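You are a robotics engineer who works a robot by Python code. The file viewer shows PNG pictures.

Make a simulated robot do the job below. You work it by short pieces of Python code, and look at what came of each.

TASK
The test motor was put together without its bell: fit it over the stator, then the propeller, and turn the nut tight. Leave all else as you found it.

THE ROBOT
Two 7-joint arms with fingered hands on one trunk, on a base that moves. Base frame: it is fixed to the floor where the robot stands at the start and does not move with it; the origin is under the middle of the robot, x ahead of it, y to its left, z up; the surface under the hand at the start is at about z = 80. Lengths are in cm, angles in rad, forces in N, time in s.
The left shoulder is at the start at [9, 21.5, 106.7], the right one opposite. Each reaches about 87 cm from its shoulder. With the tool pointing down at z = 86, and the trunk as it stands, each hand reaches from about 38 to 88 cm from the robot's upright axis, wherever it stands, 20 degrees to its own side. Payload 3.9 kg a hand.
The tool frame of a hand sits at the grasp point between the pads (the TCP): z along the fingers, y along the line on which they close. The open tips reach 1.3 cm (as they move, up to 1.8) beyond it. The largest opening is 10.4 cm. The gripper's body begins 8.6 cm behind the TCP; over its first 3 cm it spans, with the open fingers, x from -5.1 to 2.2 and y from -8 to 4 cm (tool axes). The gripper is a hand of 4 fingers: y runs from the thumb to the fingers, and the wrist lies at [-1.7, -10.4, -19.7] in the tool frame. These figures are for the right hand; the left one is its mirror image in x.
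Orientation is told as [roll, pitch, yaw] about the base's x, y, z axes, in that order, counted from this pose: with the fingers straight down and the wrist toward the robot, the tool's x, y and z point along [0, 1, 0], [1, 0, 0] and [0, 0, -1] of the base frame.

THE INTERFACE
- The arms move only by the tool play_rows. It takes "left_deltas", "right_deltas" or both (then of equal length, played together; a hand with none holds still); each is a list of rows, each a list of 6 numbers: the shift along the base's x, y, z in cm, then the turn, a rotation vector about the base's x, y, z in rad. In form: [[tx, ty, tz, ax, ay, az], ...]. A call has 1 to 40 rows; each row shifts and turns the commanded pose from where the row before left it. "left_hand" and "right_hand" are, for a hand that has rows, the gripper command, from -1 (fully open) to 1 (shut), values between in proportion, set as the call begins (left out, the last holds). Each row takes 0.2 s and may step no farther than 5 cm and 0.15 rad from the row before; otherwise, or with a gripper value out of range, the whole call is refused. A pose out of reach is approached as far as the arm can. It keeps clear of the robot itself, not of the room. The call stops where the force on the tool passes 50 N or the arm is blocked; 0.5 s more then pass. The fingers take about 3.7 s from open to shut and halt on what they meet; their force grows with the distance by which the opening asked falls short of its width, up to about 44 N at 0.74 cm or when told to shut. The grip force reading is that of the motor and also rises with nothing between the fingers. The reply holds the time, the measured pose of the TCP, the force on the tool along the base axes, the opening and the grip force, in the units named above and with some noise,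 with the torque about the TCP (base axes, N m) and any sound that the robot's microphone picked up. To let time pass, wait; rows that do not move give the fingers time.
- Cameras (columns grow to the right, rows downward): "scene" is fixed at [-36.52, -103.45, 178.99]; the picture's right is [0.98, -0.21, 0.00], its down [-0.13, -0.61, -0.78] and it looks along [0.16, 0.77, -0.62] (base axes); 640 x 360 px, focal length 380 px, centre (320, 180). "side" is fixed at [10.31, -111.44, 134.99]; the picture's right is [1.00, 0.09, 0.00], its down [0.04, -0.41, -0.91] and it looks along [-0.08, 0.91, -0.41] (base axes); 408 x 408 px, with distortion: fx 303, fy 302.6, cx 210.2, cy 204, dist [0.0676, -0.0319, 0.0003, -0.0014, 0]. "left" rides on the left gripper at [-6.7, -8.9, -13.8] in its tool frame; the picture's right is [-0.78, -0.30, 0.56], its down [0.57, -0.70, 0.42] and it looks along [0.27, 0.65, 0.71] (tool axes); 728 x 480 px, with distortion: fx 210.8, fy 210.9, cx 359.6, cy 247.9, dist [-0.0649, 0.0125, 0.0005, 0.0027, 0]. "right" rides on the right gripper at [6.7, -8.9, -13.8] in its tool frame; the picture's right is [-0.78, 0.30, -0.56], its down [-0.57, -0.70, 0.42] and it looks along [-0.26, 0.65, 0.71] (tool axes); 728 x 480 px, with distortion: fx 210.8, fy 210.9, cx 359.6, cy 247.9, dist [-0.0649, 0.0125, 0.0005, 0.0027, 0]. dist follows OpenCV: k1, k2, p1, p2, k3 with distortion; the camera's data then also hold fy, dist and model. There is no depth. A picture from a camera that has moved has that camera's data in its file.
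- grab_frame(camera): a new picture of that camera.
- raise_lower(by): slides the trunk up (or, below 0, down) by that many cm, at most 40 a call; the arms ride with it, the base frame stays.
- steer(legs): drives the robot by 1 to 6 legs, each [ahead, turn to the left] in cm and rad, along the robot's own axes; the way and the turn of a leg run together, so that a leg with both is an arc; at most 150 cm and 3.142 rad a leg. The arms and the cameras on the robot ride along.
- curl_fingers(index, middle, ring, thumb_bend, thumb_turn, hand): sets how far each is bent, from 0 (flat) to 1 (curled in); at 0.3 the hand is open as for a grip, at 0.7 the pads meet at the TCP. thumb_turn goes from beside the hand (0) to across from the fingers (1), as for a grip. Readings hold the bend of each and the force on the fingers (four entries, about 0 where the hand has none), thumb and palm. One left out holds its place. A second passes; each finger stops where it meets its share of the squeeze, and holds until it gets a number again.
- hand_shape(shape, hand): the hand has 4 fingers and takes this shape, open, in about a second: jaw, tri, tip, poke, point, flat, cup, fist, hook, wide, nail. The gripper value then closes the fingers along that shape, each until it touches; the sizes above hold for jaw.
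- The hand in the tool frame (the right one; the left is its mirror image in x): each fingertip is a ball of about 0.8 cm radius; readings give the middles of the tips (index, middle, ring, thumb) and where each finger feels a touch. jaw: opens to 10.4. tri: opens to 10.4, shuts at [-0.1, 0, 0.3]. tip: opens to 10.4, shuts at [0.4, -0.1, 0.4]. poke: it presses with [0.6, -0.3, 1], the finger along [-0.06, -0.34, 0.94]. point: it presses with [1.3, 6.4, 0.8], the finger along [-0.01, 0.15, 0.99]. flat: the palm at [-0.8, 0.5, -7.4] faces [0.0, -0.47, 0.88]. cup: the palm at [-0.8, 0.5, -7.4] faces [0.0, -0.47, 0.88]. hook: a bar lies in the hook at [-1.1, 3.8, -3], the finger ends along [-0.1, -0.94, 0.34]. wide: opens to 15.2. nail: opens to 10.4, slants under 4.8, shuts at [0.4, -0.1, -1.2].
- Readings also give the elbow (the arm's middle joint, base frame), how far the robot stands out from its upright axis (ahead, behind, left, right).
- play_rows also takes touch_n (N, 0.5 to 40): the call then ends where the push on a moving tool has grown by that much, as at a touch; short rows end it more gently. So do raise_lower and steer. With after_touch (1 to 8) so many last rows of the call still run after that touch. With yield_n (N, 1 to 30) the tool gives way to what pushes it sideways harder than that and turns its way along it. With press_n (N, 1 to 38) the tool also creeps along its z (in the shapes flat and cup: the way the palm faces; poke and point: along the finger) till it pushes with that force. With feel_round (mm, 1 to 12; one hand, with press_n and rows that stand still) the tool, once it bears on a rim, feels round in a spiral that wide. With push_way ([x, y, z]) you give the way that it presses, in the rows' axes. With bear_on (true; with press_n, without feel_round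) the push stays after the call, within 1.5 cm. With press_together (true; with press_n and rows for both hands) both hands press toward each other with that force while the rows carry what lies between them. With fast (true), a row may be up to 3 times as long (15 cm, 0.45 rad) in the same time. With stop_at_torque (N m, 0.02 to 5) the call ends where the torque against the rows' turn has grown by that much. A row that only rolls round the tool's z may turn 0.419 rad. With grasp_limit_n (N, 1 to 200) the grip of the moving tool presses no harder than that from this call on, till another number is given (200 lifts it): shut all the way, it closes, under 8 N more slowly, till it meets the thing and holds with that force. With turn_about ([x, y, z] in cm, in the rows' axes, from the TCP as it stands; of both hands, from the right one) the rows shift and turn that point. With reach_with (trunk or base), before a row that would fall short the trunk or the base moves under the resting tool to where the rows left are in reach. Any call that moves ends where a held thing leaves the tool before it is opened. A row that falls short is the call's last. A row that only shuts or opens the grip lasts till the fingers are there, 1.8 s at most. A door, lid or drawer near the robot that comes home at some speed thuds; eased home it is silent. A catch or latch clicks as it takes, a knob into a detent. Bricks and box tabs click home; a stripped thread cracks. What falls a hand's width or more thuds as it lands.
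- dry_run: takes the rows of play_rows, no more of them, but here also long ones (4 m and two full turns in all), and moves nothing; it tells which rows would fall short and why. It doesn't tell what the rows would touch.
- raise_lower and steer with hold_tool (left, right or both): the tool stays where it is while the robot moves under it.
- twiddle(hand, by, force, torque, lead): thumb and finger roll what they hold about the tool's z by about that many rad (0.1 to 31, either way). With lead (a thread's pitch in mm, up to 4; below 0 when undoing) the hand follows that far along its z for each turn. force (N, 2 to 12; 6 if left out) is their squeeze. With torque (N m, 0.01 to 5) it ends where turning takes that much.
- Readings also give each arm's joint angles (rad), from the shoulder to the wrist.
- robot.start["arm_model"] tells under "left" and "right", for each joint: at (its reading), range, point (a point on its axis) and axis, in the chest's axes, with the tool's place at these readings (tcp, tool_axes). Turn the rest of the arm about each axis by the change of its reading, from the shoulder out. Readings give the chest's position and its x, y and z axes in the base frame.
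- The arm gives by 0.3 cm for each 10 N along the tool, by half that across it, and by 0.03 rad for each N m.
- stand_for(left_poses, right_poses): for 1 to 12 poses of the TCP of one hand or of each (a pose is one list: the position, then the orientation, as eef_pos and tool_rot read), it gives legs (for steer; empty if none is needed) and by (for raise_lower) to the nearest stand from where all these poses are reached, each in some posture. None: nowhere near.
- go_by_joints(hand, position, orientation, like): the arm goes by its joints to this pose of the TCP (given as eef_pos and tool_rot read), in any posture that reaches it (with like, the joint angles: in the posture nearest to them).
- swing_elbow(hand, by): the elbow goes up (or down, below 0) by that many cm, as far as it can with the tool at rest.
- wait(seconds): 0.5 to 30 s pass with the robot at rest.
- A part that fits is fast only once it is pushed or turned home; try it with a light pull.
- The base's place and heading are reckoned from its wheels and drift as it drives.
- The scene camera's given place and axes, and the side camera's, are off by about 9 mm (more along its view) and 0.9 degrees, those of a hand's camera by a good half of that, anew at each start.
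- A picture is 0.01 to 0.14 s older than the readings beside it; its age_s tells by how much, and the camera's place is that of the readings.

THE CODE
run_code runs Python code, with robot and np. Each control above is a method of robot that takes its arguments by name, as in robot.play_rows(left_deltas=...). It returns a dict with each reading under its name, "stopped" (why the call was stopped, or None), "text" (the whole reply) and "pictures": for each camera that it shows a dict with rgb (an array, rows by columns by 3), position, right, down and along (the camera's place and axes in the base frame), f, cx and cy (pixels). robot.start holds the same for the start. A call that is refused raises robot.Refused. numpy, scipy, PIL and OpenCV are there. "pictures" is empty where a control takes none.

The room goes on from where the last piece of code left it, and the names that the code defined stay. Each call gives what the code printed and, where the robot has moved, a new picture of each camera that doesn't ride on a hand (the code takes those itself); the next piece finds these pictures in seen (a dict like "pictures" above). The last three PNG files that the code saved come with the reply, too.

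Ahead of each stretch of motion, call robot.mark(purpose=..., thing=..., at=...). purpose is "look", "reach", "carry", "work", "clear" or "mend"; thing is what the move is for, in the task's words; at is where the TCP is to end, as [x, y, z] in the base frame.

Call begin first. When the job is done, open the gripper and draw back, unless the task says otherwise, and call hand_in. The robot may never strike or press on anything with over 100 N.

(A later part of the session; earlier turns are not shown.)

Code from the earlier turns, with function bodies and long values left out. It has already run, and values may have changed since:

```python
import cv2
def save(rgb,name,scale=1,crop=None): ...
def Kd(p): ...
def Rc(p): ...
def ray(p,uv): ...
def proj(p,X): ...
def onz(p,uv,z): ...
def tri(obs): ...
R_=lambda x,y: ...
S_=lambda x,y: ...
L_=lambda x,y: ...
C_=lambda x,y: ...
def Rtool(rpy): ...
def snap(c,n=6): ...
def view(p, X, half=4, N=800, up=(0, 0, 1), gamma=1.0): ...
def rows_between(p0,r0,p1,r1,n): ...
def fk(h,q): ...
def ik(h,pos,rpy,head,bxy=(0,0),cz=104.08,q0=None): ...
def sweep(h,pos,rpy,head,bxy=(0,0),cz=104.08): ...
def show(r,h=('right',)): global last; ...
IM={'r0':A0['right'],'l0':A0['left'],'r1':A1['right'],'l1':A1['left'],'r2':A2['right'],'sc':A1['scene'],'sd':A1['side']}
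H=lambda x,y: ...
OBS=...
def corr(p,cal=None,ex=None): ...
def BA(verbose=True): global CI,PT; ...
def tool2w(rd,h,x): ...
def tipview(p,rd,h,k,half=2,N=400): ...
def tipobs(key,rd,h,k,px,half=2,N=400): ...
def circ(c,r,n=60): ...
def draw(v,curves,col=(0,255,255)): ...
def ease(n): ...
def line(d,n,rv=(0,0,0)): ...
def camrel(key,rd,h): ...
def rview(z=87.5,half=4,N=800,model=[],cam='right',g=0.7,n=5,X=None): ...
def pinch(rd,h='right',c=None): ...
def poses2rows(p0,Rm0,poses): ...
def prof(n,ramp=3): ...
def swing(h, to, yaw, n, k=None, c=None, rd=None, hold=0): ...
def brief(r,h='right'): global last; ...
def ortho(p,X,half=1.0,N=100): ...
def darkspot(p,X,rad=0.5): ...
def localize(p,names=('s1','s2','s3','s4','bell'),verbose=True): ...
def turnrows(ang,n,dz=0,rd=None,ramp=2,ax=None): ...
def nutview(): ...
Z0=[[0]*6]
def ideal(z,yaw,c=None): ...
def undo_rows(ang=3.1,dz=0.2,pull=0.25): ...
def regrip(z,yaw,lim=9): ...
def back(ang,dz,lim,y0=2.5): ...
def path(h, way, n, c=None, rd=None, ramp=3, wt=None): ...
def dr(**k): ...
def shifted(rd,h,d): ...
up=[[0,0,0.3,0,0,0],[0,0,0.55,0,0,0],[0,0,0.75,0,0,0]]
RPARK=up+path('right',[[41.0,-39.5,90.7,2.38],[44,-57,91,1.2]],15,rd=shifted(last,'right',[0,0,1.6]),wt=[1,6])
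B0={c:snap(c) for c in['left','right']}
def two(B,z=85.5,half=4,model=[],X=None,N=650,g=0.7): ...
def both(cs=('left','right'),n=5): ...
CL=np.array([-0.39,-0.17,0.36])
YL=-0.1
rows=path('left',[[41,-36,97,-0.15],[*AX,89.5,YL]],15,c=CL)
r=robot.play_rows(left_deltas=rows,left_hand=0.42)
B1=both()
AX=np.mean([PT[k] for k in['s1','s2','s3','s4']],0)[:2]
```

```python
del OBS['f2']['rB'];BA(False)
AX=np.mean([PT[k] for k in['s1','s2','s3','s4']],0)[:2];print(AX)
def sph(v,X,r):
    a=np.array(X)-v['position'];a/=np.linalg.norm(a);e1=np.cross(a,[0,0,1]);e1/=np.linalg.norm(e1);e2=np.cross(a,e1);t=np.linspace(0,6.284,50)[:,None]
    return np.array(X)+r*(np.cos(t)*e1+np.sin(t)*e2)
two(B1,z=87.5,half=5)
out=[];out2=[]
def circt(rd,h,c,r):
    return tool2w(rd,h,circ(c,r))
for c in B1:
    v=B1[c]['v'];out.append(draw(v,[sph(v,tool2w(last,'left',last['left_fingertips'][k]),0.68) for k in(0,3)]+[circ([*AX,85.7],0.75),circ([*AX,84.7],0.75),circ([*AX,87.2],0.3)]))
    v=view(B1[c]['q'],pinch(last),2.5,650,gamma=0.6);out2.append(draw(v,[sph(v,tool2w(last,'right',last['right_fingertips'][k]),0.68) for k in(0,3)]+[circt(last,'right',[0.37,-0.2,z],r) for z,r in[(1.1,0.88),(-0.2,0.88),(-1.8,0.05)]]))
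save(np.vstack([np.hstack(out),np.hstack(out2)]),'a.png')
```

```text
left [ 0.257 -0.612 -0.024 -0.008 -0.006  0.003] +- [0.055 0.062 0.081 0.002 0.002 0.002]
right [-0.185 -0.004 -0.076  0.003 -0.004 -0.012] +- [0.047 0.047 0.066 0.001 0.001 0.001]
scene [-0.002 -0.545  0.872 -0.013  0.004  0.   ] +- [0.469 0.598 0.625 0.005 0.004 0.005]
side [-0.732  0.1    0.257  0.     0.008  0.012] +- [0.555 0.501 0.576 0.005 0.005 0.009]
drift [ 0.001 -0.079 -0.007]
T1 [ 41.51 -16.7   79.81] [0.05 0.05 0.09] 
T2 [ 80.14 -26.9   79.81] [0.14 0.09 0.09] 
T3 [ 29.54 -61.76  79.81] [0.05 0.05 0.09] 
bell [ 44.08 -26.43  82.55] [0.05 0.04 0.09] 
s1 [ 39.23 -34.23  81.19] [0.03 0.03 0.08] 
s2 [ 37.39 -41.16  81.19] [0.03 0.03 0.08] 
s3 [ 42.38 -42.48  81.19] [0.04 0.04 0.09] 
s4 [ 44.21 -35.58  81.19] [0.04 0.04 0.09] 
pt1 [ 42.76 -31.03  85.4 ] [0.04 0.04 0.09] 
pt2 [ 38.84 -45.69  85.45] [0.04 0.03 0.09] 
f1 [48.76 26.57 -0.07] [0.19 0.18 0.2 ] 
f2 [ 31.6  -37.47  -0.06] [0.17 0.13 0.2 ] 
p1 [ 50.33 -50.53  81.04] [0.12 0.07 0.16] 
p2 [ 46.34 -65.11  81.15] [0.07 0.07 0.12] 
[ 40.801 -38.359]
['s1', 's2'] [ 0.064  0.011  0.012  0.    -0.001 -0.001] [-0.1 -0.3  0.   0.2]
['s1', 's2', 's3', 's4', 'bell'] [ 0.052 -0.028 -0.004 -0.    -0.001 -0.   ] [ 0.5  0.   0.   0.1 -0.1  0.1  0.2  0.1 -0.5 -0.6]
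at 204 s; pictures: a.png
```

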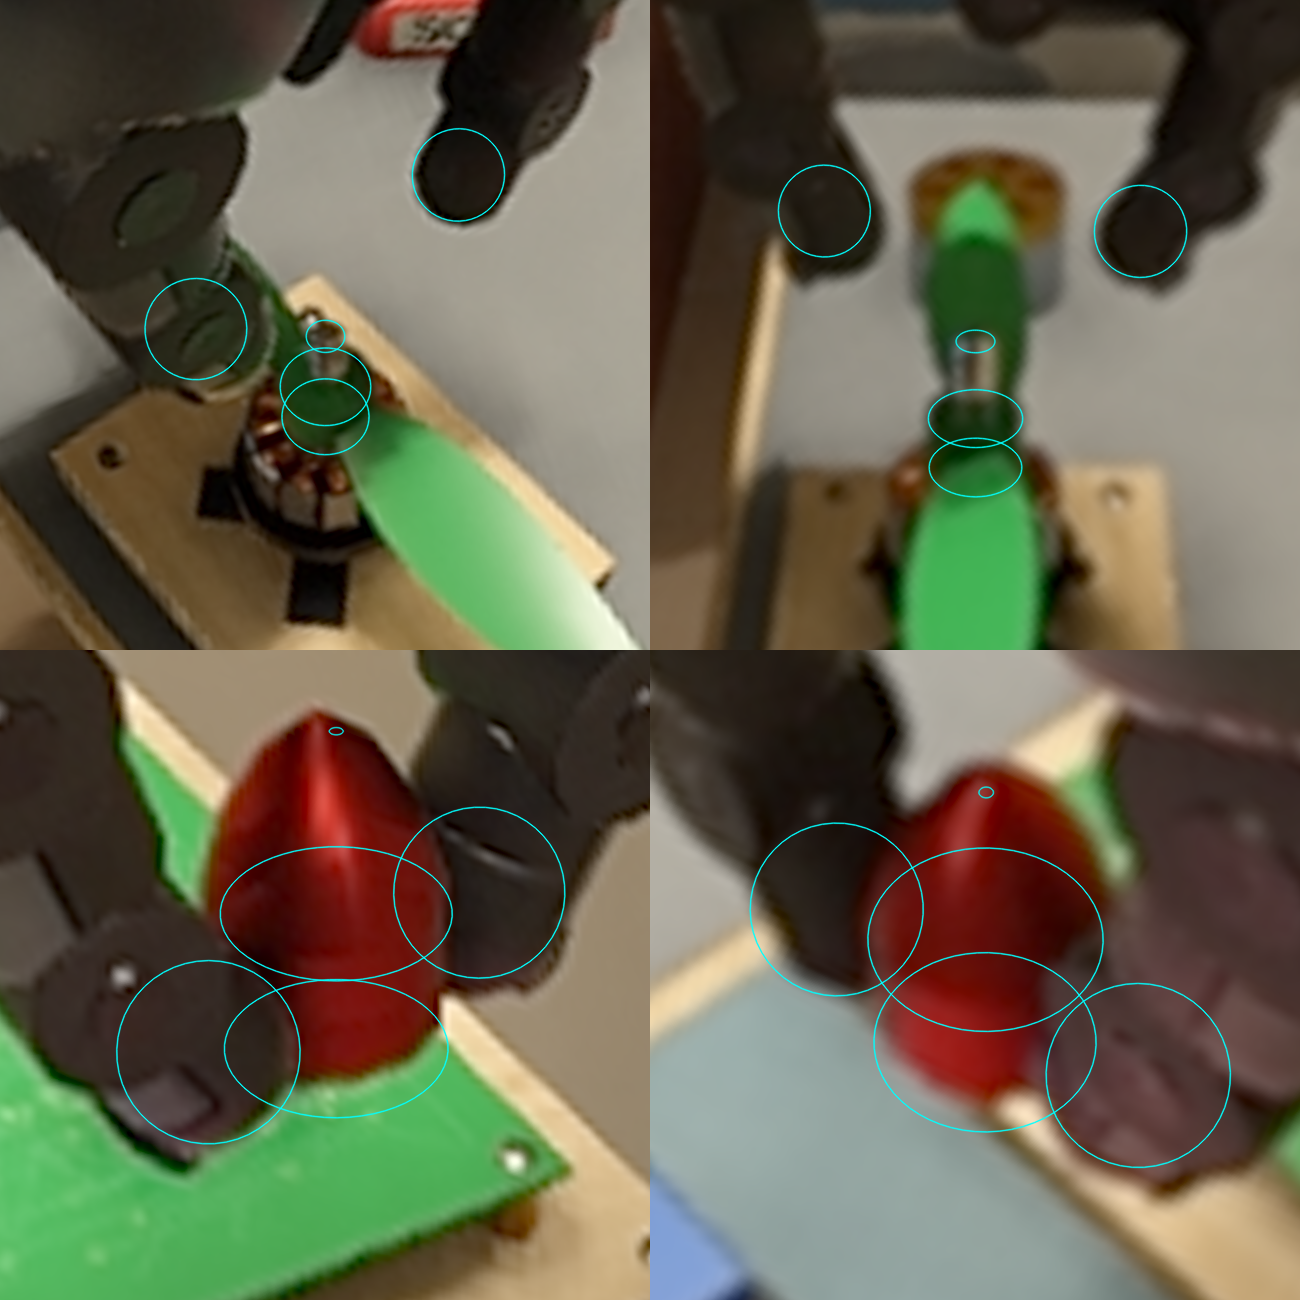

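```python
NUTB=B1
r=robot.play_rows(left_deltas=line([0.0,0.03,-4.1],7),left_hand=0.5,touch_n=3);brief(r,'left')
if not r['stopped']:
    r=robot.play_rows(left_deltas=Z0*6,left_hand=1,grasp_limit_n=8);brief(r,'left')
B2=both()
save(two(B2,z=85.5,model=[(85.7,0.75),(87.2,0.3)]),'a.png')
```

```text
t206.3 stop=None pinch=[ 41.1  -38.34  85.41] rot=[0.001, 0.004, -0.102] F=[-0.6, 0.6, 1.3] mF=None M=[-0.01, 0.03, -0.02] w=2.44 ff=[0.0, 0.0, 0.1, 0.0, 1.5, 0.0] tips=[-0.93, 2.02, 0.38],[0.08, -2.22, 0.23] touch=[None, None, None, [-0.2, -1.89, 1.03]] 
t208.3 stop=None pinch=[ 41.01 -38.28  85.48] rot=[0.001, 0.003, -0.102] F=[-2.6, -1.1, 3.4] mF=[-1.82, 0.19, 2.55] M=[-0.01, 0.02, 0.01] w=0.91 ff=[7.2, 0.0, 0.1, 0.0, 9.5, 0.0] tips=[-0.7, 1.07, 0.42],[0.09, -1.65, 0.29] touch=[[-0.62, 0.66, 0.65], None, None, [-0.1, -1.21, 0.51]] touchmid=[ 40.84 -38.23  85.26] 
['s1', 's2', 'bell'] [ 0.079  0.009  0.035  0.    -0.001  0.   ] [-0.  -0.3 -0.  -0.  -0.   0.2]
['s2', 's3'] [ 0.018  0.023  0.04   0.001 -0.    -0.   ] [-0.  -0.1  0.1  0. ]
at 208 s; pictures: scene, side, a.png
```

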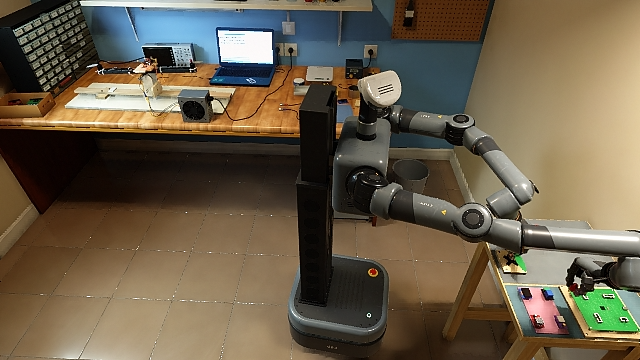

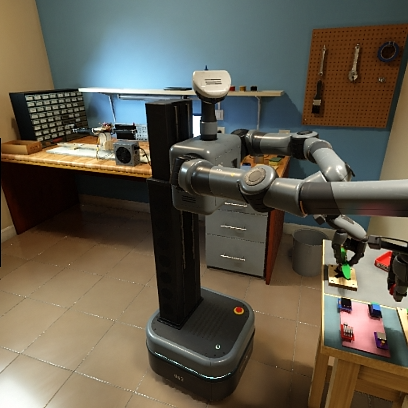

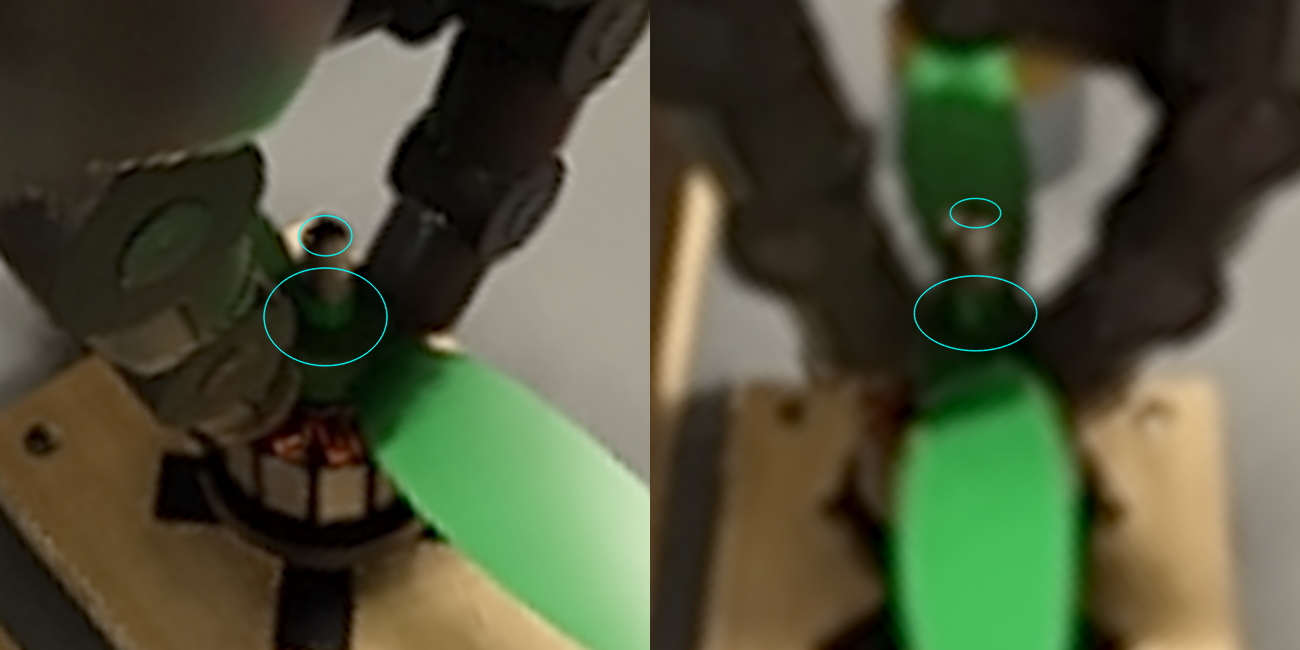

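```python
robot.mark(purpose='carry',thing='propeller',at=[50,-39.6,81])
rows=line([0,0,3.5],9);rows[0][0]-=0.08
r=robot.play_rows(left_deltas=rows,touch_n=7);brief(r,'left')
B3=both()
save(two(B3,z=87.5,model=[(84.7,1.35),(87.2,0.3)]),'a.png');save(B3['left']['rgb'],'l.png',2)
```

```text
t210.5 stop=None pinch=[ 41.04 -38.27  88.87] rot=[0.003, 0.004, -0.101] F=[-0.3, -0.3, -0.2] mF=None M=[-0.05, 0.0, -0.01] w=0.95 ff=[7.5, 0.0, 0.0, 0.1, 7.5, 0.1] tips=[-0.7, 1.07, 0.42],[0.06, -1.57, 0.29] touch=[[-0.48, 0.44, 0.35], None, None, [-0.19, -1.08, 0.28]] touchmid=[ 40.83 -38.19  88.92] 
['s1', 's2'] [ 0.136 -0.003  0.042  0.    -0.001 -0.001] [-0.2 -0.3  0.1  0.1]
['s1', 's2', 's3', 's4'] [ 0.044  0.062  0.094  0.002 -0.001 -0.001] [ 0.4 -0.1 -0.   0.  -0.2 -0.1  0.1  0.1]
at 210 s; pictures: scene, side, a.png, l.png
```

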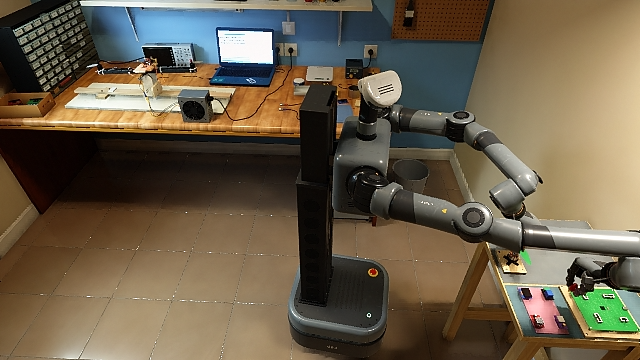

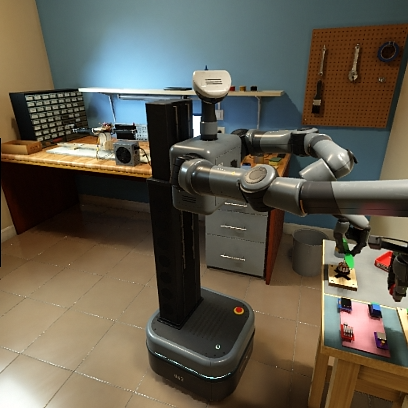

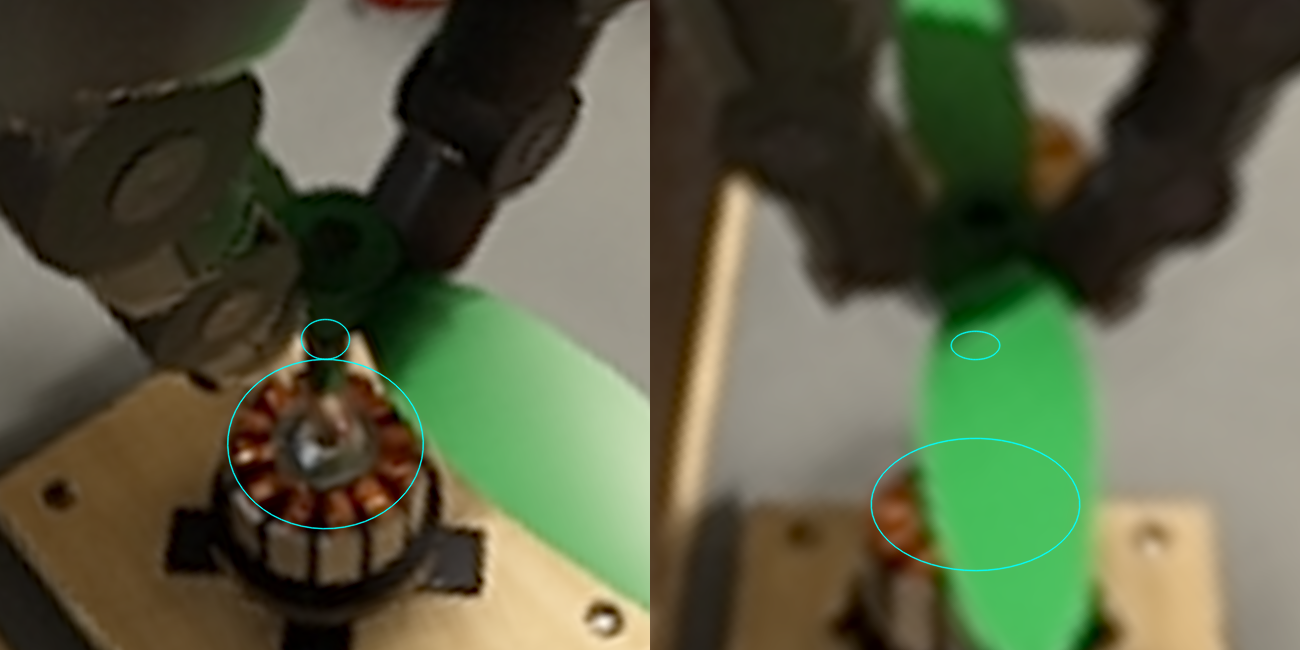

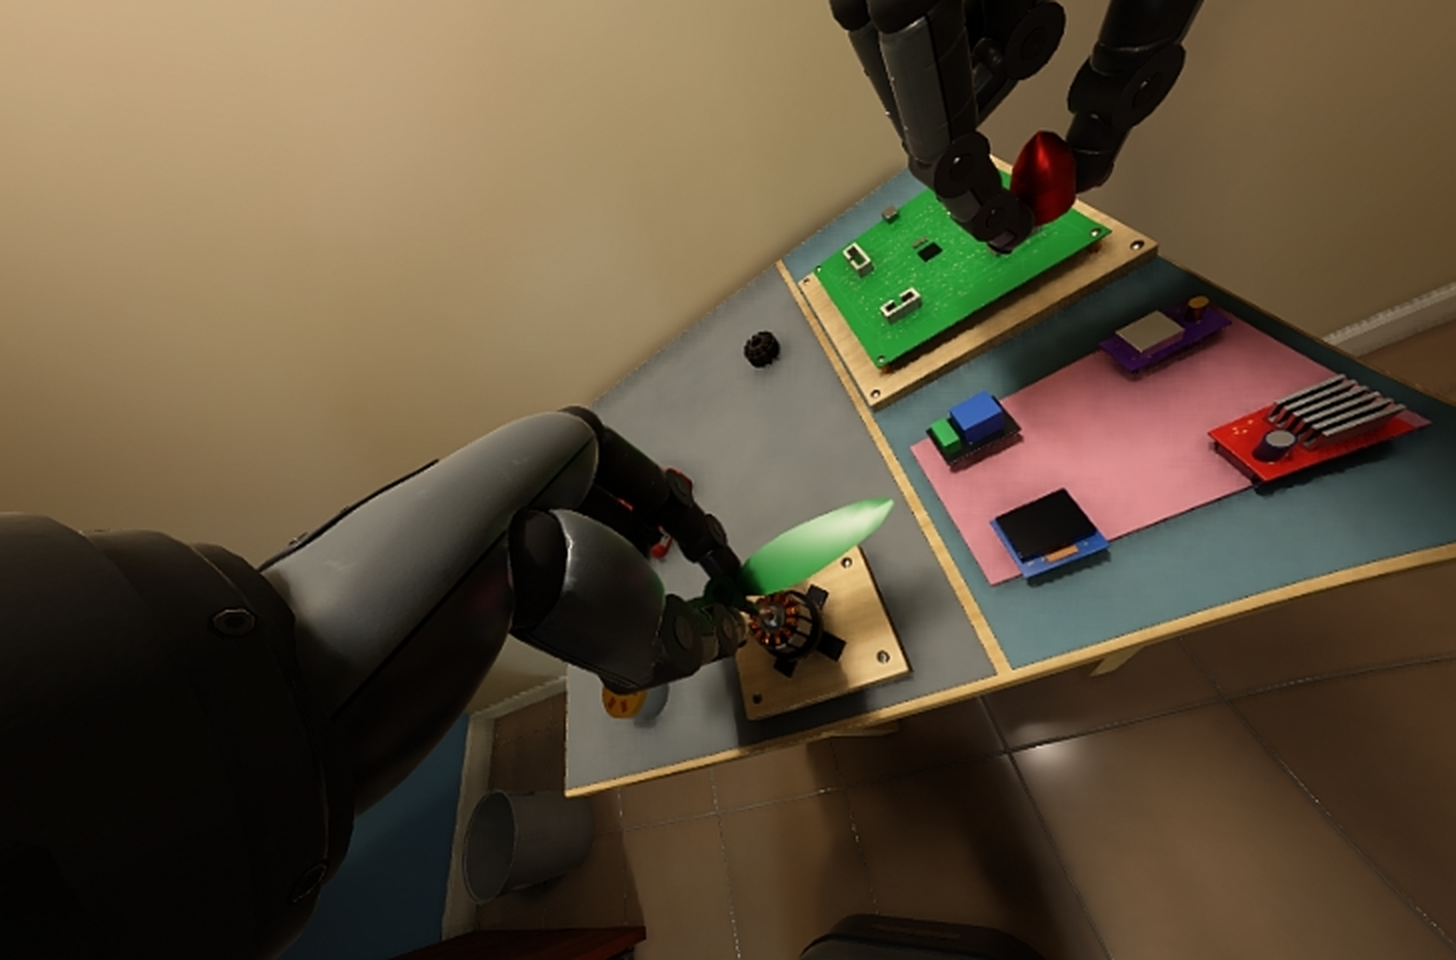

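```python
print('tip',onz(B3['left']['q'],H(893,501),88.85))
print('hole',tri([(B3['left']['v'],(338,236)),(B3['right']['v'],(985-650,216))]))
PROPXY=np.array([49.6,-40.0])
rows=path('left',[[44.5,-38.9,89.0,YL],[49.0,-39.9,86,YL],[*PROPXY,81.6,YL]],12,c=CL)
r=robot.play_rows(left_deltas=rows);brief(r,'left')
r=robot.play_rows(left_deltas=[[0,0,-0.16,0,0,0]]*9,touch_n=2);brief(r,'left')
B4=both()
save(two(B4,X=[*PROPXY,80.5]),'a.png');save(B4['left']['rgb'],'l.png',2)
```

```text
tip [ 39.485 -45.811  88.85 ]
hole (array([ 40.93, -38.44,  89.15]), [array([-0.8,  2.7]), array([ 2. , -1.9])])
t213.2 stop=None pinch=[ 49.73 -40.08  81.61] rot=[-0.005, 0.0, -0.101] F=[-1.0, 0.7, -0.1] mF=None M=[0.03, 0.0, -0.01] w=0.96 ff=[7.6, 0.1, 0.0, 0.0, 7.5, 0.1] tips=[-0.7, 1.07, 0.42],[0.06, -1.57, 0.29] touch=[[-0.42, 0.59, 0.38], None, None, [-0.21, -0.96, 0.25]] touchmid=[ 49.65 -40.    81.66] 
t214.8 stop=stopped in row 6 (left hand): the force on the tool changed by as much as was asked; the commanded pose now lies on the row's line, as far along as the tool got pinch=[ 49.61 -40.11  80.97] rot=[-0.005, 0.0, -0.101] F=[-0.3, 0.8, -0.4] mF=None M=[0.03, 0.01, -0.03] w=0.98 ff=[7.2, 0.1, 0.0, 0.0, 7.8, 0.1] tips=[-0.7, 1.07, 0.42],[0.06, -1.57, 0.29] touch=[[-0.58, 0.59, 0.27], None, None, [-0.27, -0.97, 0.39]] touchmid=[ 49.52 -40.14  81.  ] {'stopped in row 6 (left hand)': "the force on the tool changed by as much as was asked; the commanded pose now lies on the row's line, as far along as the tool got"}
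code21:12: RuntimeWarning: divide by zero encountered in divide
  wt=np.clip((bg*0.9-g)/(bg*0.15),0,1)*(rr<rad)
code21:12: RuntimeWarning: invalid value encountered in divide
  wt=np.clip((bg*0.9-g)/(bg*0.15),0,1)*(rr<rad)
['s3', 's4', 'bell'] [-0.04  -0.039 -0.012 -0.     0.    -0.   ] [ 0.  -0.   0.1  0.  -0.  -0. ]
['s1', 's2', 's3', 's4'] [ 0.057  0.06   0.089  0.002 -0.001 -0.001] [ 0.6  0.2 -0.1 -0.1 -0.1 -0.   0.1 -0.3]
at 215 s; pictures: scene, side, a.png, l.png
```

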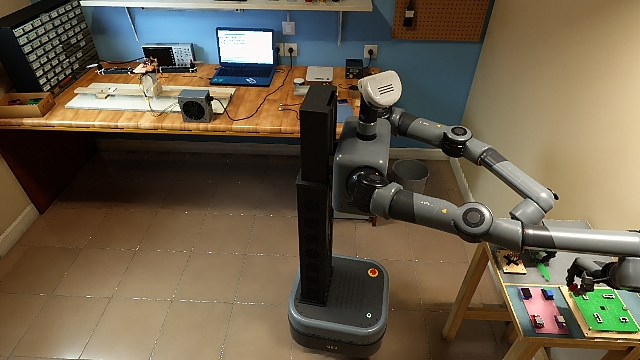

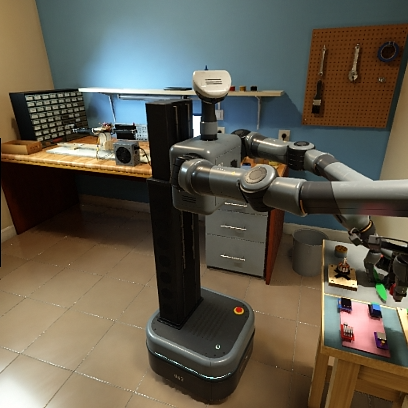

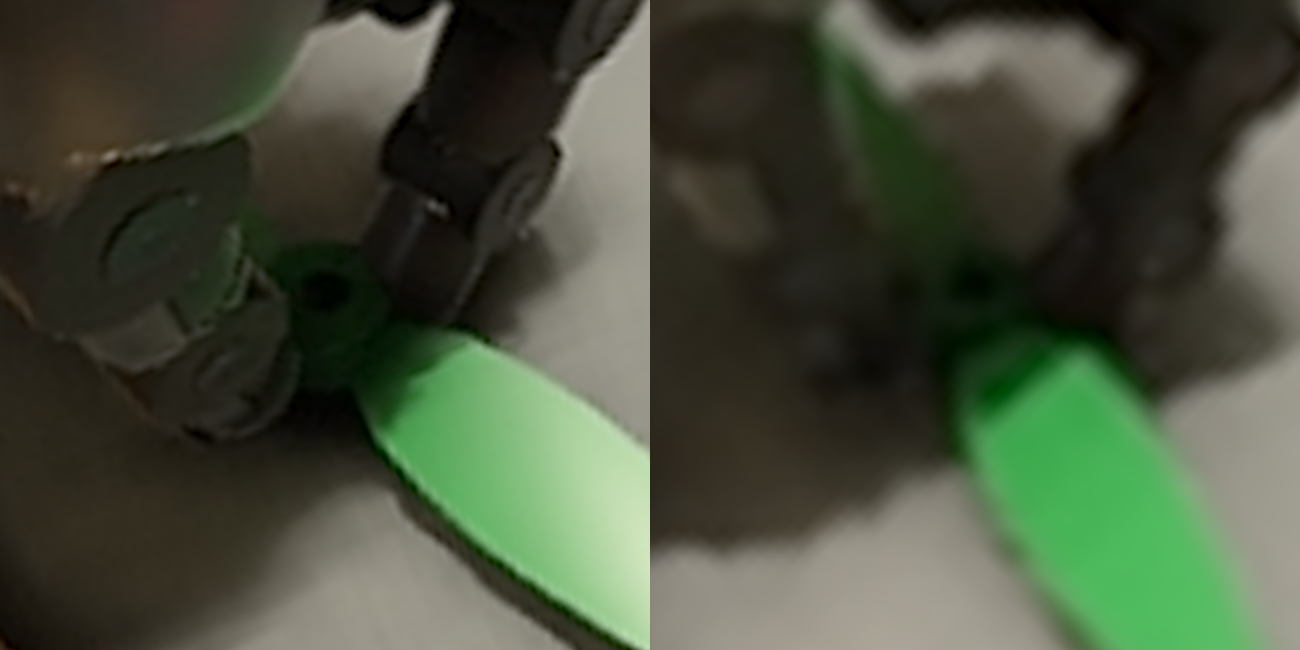

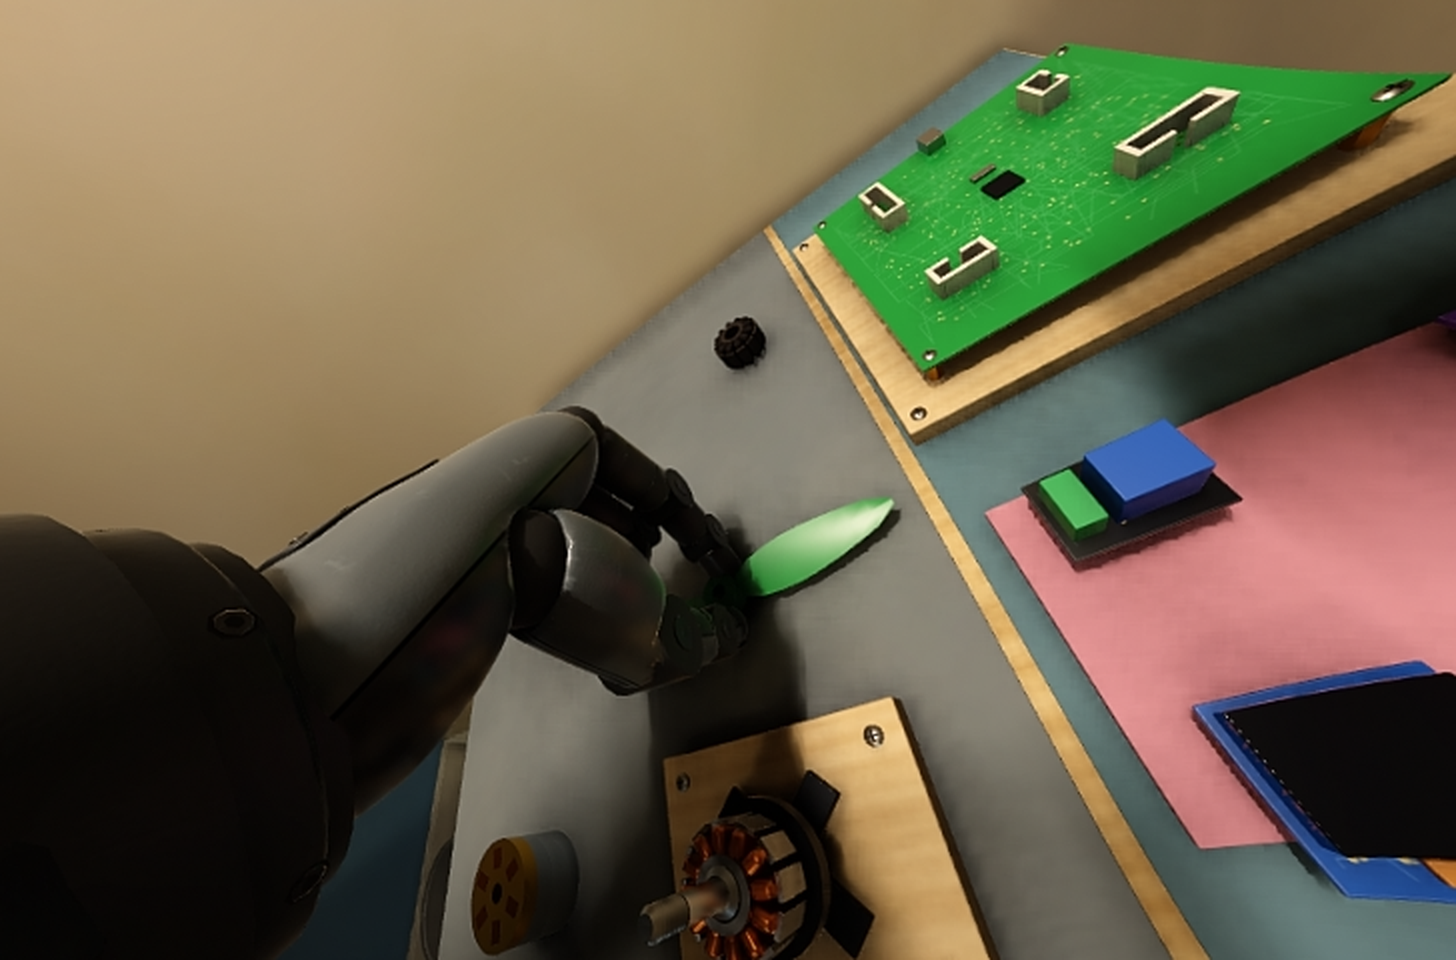

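```python
print('hole',tri([(B4['left']['v'],(326,291)),(B4['right']['v'],(974-650,287))]))
r=robot.play_rows(left_deltas=[[0,0,-0.1,0,0,0]]*4+Z0*2,touch_n=3);brief(r,'left')
```

```text
hole (array([ 49.6 , -40.  ,  81.15]), [array([-0.8,  1.7]), array([ 1.2, -1.4])])
t216.2 stop=stopped in row 4 (left hand): the force on the tool changed by as much as was asked; the commanded pose now lies on the row's line, as far along as the tool got pinch=[ 49.61 -40.14  80.97] rot=[-0.005, 0.0, -0.101] F=[0.7, 0.1, 1.0] mF=None M=[0.0, 0.02, 0.01] w=0.98 ff=[7.4, 0.0, 0.0, 0.0, 8.4, 0.0] tips=[-0.7, 1.07, 0.42],[0.06, -1.57, 0.29] touch=[[-0.49, 0.49, 0.41], None, None, [-0.15, -1.12, 0.4]] touchmid=[ 49.4  -40.05  80.93] {'stopped in row 4 (left hand)': "the force on the tool changed by as much as was asked; the commanded pose now lies on the row's line, as far along as the tool got"}
at 216 s; pictures: scene, side
```

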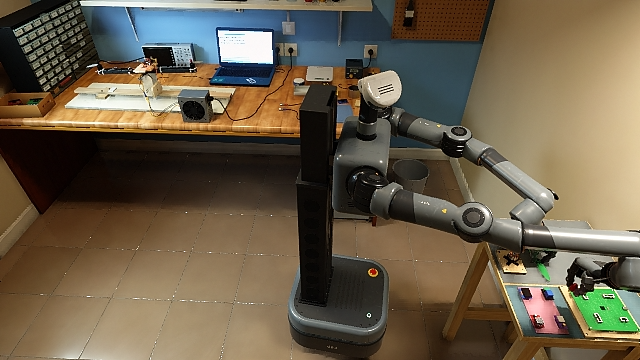

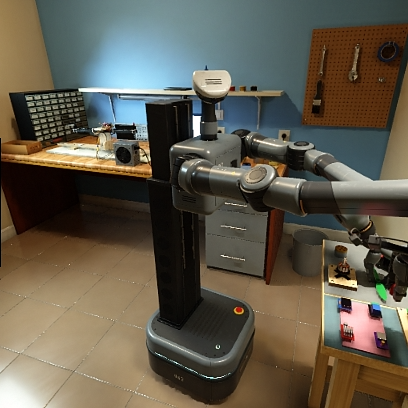

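```python
PROPRD=last
robot.mark(purpose='clear',thing='propeller',at=[49.8,-39.7,85])
r=robot.play_rows(left_deltas=Z0,left_hand=0.47);brief(r,'left')
B5=both()
robot.mark(purpose='reach',thing='bell',at=[44.1,-26.5,82])
YB=-0.5;BELL=PT['bell'][:2].copy();CB=np.array([0.1,-0.15,0.35])
p0=pinch(last,'left',CB)
rows=path('left',[[p0[0],p0[1],83.5,YL],[48.5,-37,88,-0.18],[*BELL,88,YB]],13,c=CB,wt=[1.2,1.3,2])
r=robot.play_rows(left_deltas=rows);brief(r,'left')
r=robot.hand_shape(shape='tri',hand='left');brief(r,'left');print(r['left_fingertips'],pinch(r,'left',CB))
B6=both()
save(np.vstack([two(B5,X=[*PROPXY,80.5],N=500),two(B6,X=[*BELL,82],N=500,model=[([*BELL,82.55],1.85),([*BELL,80.0],1.85)])]),'a.png');save(B6['left']['rgb'],'l.png',2)
```

```text
t217.7 stop=None pinch=[ 49.61 -40.15  80.95] rot=[-0.005, 0.0, -0.101] F=[0.7, -0.2, 0.5] mF=[0.44, -0.13, 0.47] M=[0.0, 0.0, -0.03] w=3.09 ff=[0.0, 0.0, 0.0, 0.0, 0.8, 0.0] tips=[-0.91, 2.06, 0.41],[0.03, -2.57, 0.26] touch=[None, None, None, [-0.34, -3.04, 1.32]] 
t220.8 stop=None pinch=[ 44.02 -26.92  87.83] rot=[0.004, -0.008, -0.494] F=[-0.7, -0.2, -0.2] mF=None M=[0.03, 0.0, -0.02] w=2.88 ff=[0.1, 0.0, 0.0, 0.0, 0.1, 0.0] tips=[-0.91, 2.06, 0.41],[-0.06, -2.32, 0.28] touch=None 
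t221.7 stop=None pinch=[ 44.03 -26.94  87.82] rot=[0.005, -0.006, -0.495] F=[-0.1, 0.5, -0.6] mF=None M=[-0.04, 0.0, -0.03] w=9.94 ff=[0.0, 0.0, 0.0, 0.0, 0.0, 0.1] tips=[-1.17, 5.62, 0.39],[0.03, -5.76, 0.21] touch=None 
[[-1.17, 5.62, 0.39], [1.04, 5.65, 0.5], [2.98, -0.68, -5.31], [0.03, -5.76, 0.21]] [ 44.218 -26.48   87.83 ]
['s3', 's4', 'bell'] [-0.035 -0.03  -0.019 -0.     0.    -0.   ] [ 0.  0. -0.  0.  0. -0.]
['s1', 's2', 's3', 's4'] [ 0.05   0.059  0.089  0.002 -0.001 -0.001] [ 0.6  0.2 -0.1 -0.  -0.1 -0.   0.2 -0.4]
['s1', 's2', 's3', 's4'] [ 0.066 -0.021  0.046 -0.001 -0.     0.   ] [-0.1  0.1 -0.  -0.2 -0.1 -0.1  0.1  0. ]
['s2', 's3'] [ 0.05   0.103  0.065  0.002 -0.001 -0.   ] [ 0.1  0.   0.  -0.2]
at 222 s; pictures: scene, side, a.png, l.png
```

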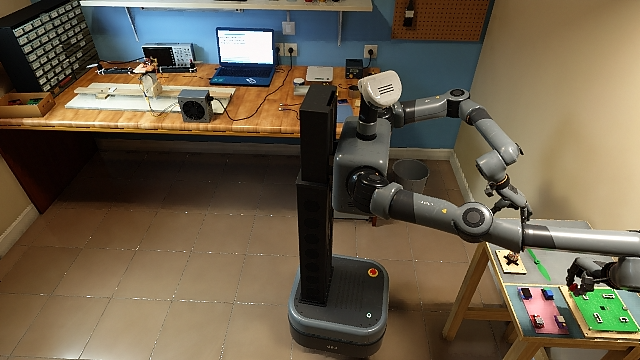

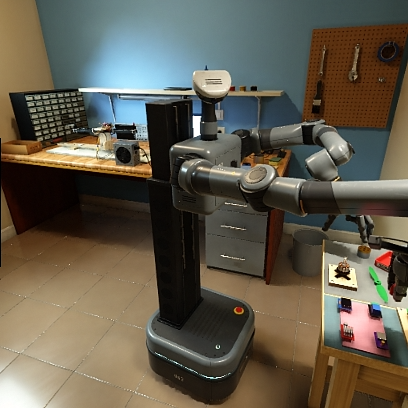

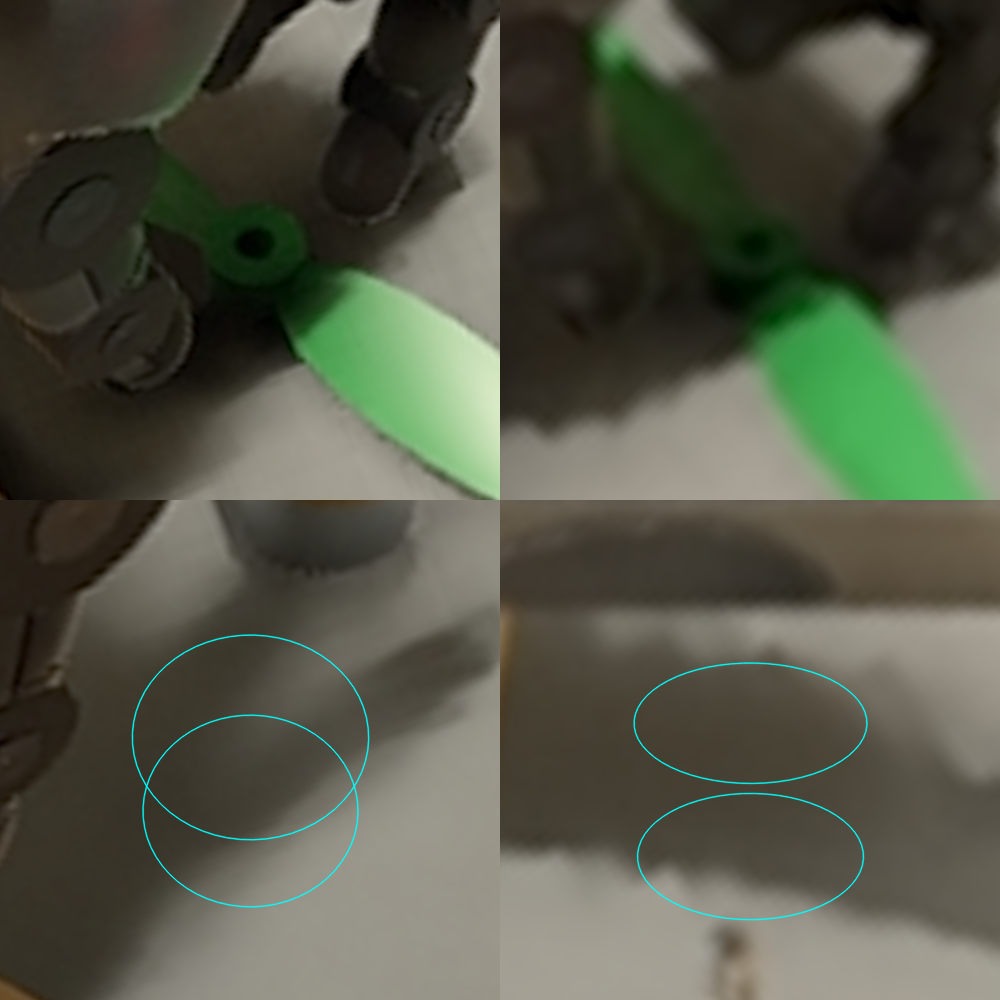

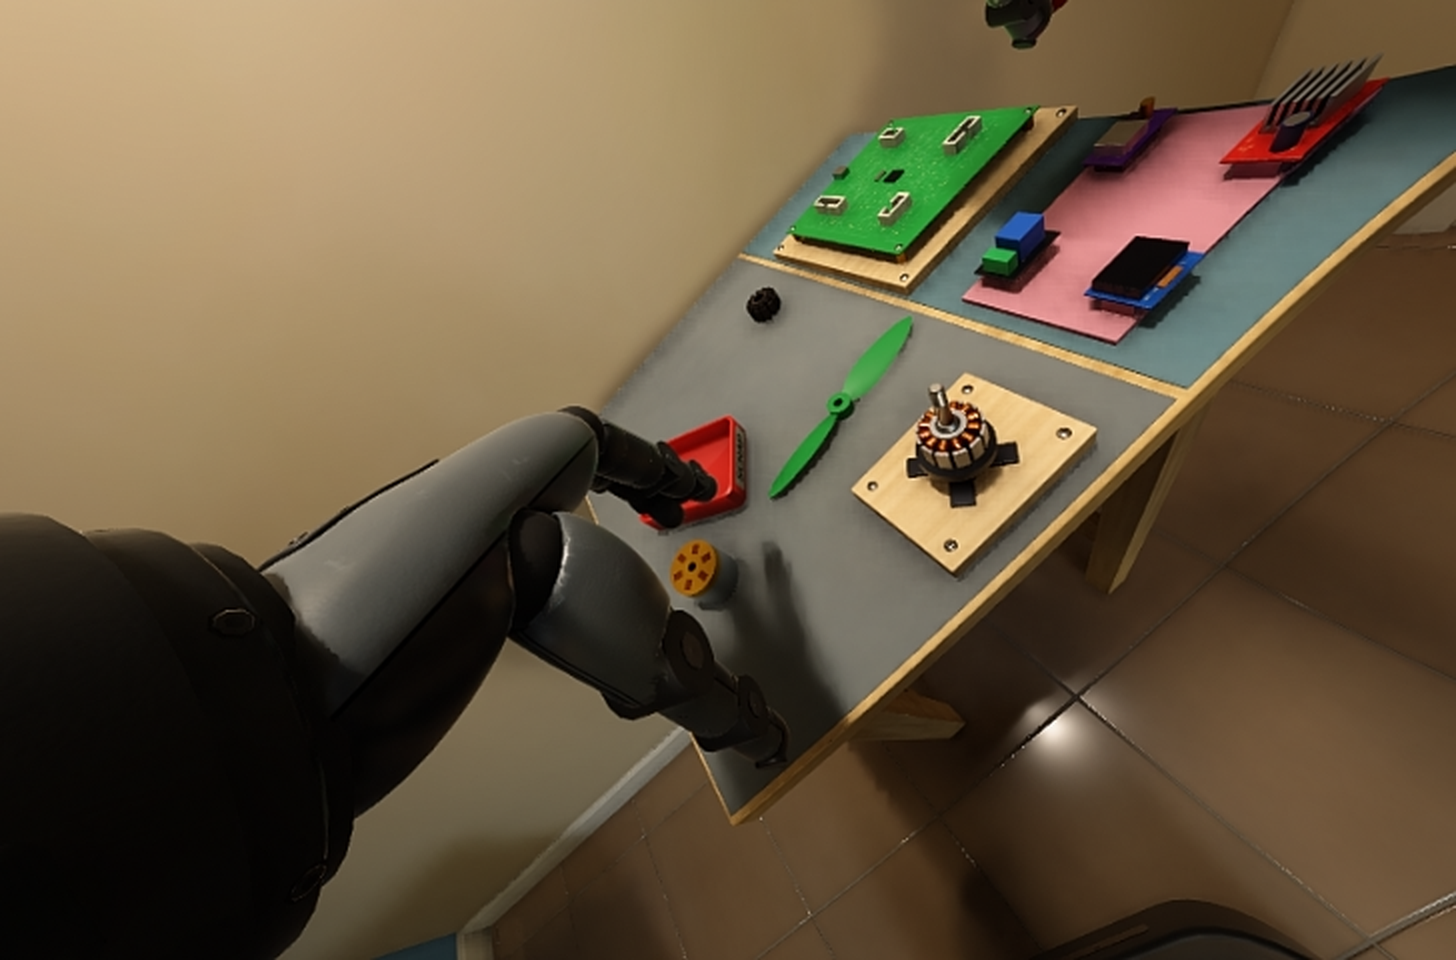

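```python
print((p0+np.cumsum(np.array(rows)[:,:3],0)).round(1).tolist());print(r['text'][-300:])
B6=both(('left','right','side'))
X=onz(localize(B6['left']),H(692,566.5),82.55);print(X)
save(two(B6,X=[X[0],X[1],81.5],N=500,model=[([*X[:2],82.55],1.85),([*X[:2],80.0],1.85)]),'a.png')
q=B6['left']['q']
def topmap(q,z=80):
    o,u,w=ortho(q,[52,-36,z],20,800);o=o.clip(0,255).astype(np.uint8)[::-1].copy()
    for x in range(35,72,5):cv2.line(o,(int((x-32)*20),0),(int((x-32)*20),799),(0,255,255),1);cv2.putText(o,str(x),(int((x-32)*20),15),0,0.5,(255,255,0))
    for y in range(-55,-16,5):cv2.line(o,(0,int((-16-y)*20)),(799,int((-16-y)*20)),(0,255,255),1);cv2.putText(o,str(y),(0,int((-16-y)*20)),0,0.5,(255,255,0))
    return o
save(np.hstack([topmap(q),topmap(B6['right']['q'])]),'b.png')
```

```text
[[49.6, -39.7, 81.2], [49.6, -39.7, 81.6], [49.6, -39.7, 82.4], [49.6, -39.7, 83.4], [49.5, -39.3, 85.0], [49.1, -38.3, 87.0], [48.5, -37.1, 88.0], [47.9, -35.7, 88.0], [47.1, -33.7, 88.0], [46.1, -31.4, 88.0], [45.1, -29.0, 88.0], [44.4, -27.4, 88.0], [44.0, -26.5, 88.0]]
866, -1.583]
right_elbow: [16.88, -42.71, 108.34]
trunk travel left (down, up): [-49.0, 45.0]
robot x, y, heading: [-4.06, 0.83, -0.411]
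stands out: [72.9, 23.5, 35.8, 48.9]
chest position: [-3.81, 0.72, 103.59]
chest axes: [[0.9183, -0.396, -0.0002], [0.396, 0.9183, 0.0001], [0.0002, -0.0002, 1.0]]
['s1', 's2', 's3', 's4'] [ 0.067 -0.022  0.044 -0.001 -0.     0.   ] [-0.1  0.1 -0.  -0.1 -0.1 -0.1  0.2  0. ]
[ 51.048 -26.227  82.55 ]
['s1', 's2', 's3', 's4'] [ 0.067 -0.022  0.044 -0.001 -0.     0.   ] [-0.1  0.1 -0.  -0.1 -0.1 -0.1  0.2  0. ]
['s2', 's3'] [ 0.051  0.103  0.066  0.002 -0.001 -0.   ] [ 0.1  0.   0.  -0.2]
at 222 s; pictures: a.png, b.png
```

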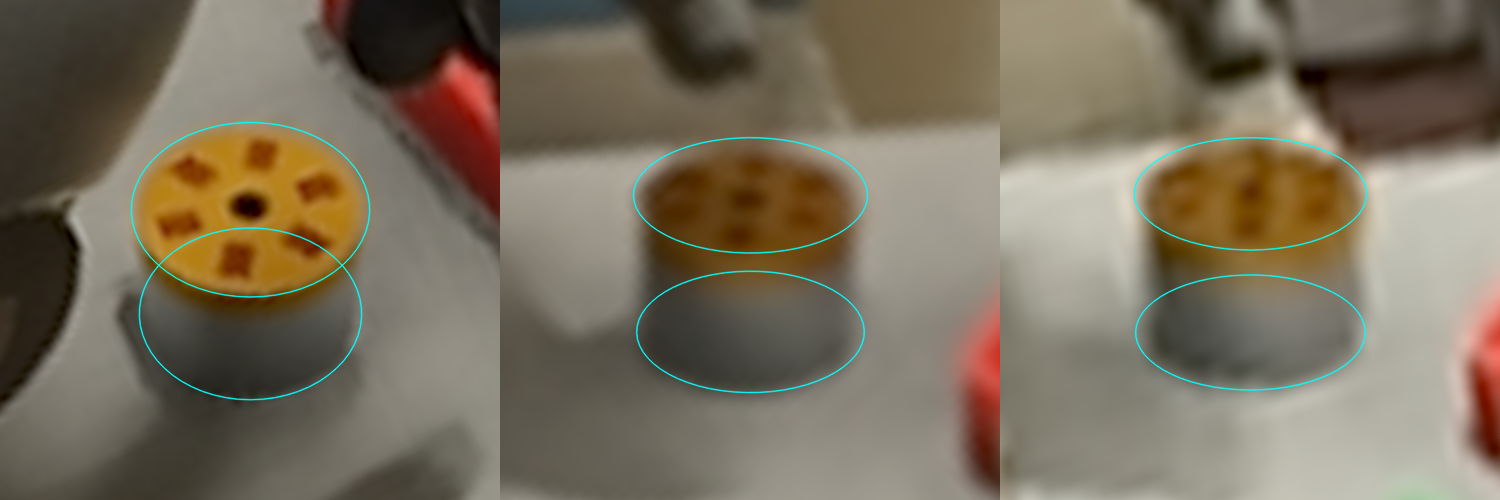

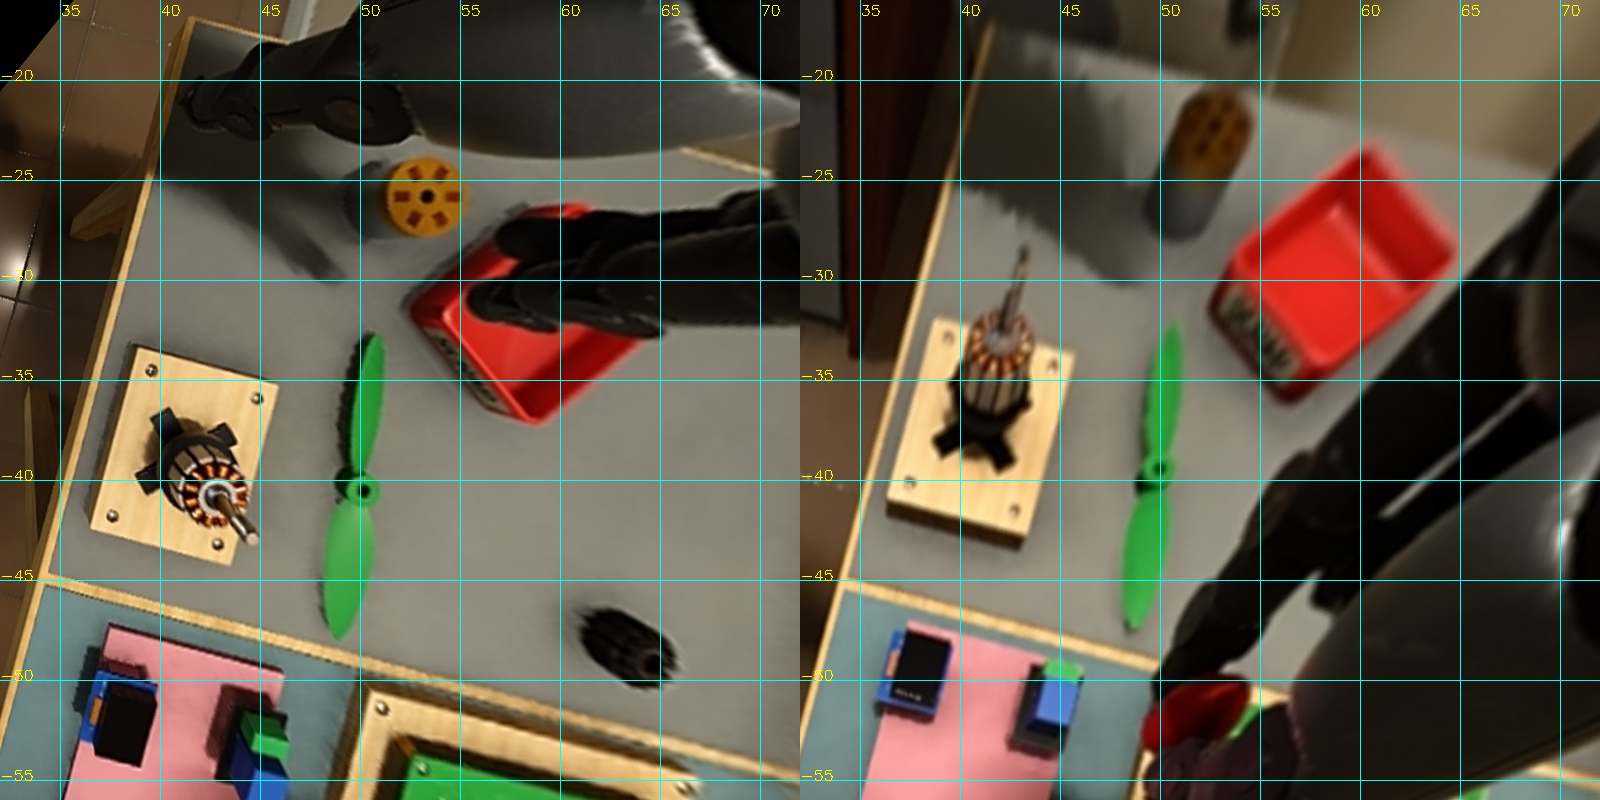

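```python
BELL0=BELL;BELL=np.array([51.05,-26.22]);YB=0.0
_loc=localize
def localize(p,names=('s1','s2','s3','s4','p1'),verbose=True):return _loc(p,names,verbose)
im0=two({c:B6[c] for c in('left','right')},z=85,half=3.5,model=[(84.6,1.35),(87.2,0.27),(82.5,1.65)])
robot.mark(purpose='reach',thing='bell',at=[51.2,-26.3,82.1])
rows=path('left',[[49.5,-26.2,87,-0.1],[*BELL,84.6,YB]],11,c=CB)
print(dr(left_deltas=rows+[[0,0,-3,0,0,0]]))
r=robot.play_rows(left_deltas=rows,left_hand=0.05);brief(r,'left');print(r['left_fingertips'],pinch(r,'left',CB))
B7=both()
save(np.vstack([im0,two(B7,X=[*BELL,82.5],half=5,model=[([*BELL,82.55],1.78),([*BELL,80.0],1.78)])]),'a.png')
```

```text
['s1', 's2', 's3', 's4', 'p1'] [ 0.053 -0.002  0.062 -0.001 -0.001 -0.   ] [-0.1  0.1 -0.1 -0.1 -0.1  0.1  0.2  0.1  0.  -0.5]
['s2', 's3'] [ 0.051  0.103  0.066  0.002 -0.001 -0.   ] [ 0.1  0.   0.  -0.2]
every row is in reach
t224.1 stop=None pinch=[ 51.   -26.57  84.7 ] rot=[0.001, 0.001, -0.005] F=[0.1, 0.4, -0.2] mF=None M=[-0.01, -0.02, 0.04] w=4.93 ff=[0.0, 0.2, 0.0, 0.0, 0.0, 0.0] tips=[-0.96, 3.21, 0.43],[0.0, -3.33, 0.35] touch=None 
[[-0.96, 3.21, 0.43], [1.06, 3.29, 0.41], [2.98, -0.68, -5.31], [0.0, -3.33, 0.35]] [ 50.95  -26.079  84.71 ]
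['s1', 's3', 's4', 'p1'] [-0.058  0.005  0.06  -0.003 -0.001 -0.002] [ 0.   0.  -0.8  0.   0.2  0.2  0.2 -0.4]
['s2', 's3'] [ 0.054  0.095  0.066  0.002 -0.001 -0.   ] [ 0.2 -0.  -0.  -0.1]
at 224 s; pictures: scene, side, a.png
```

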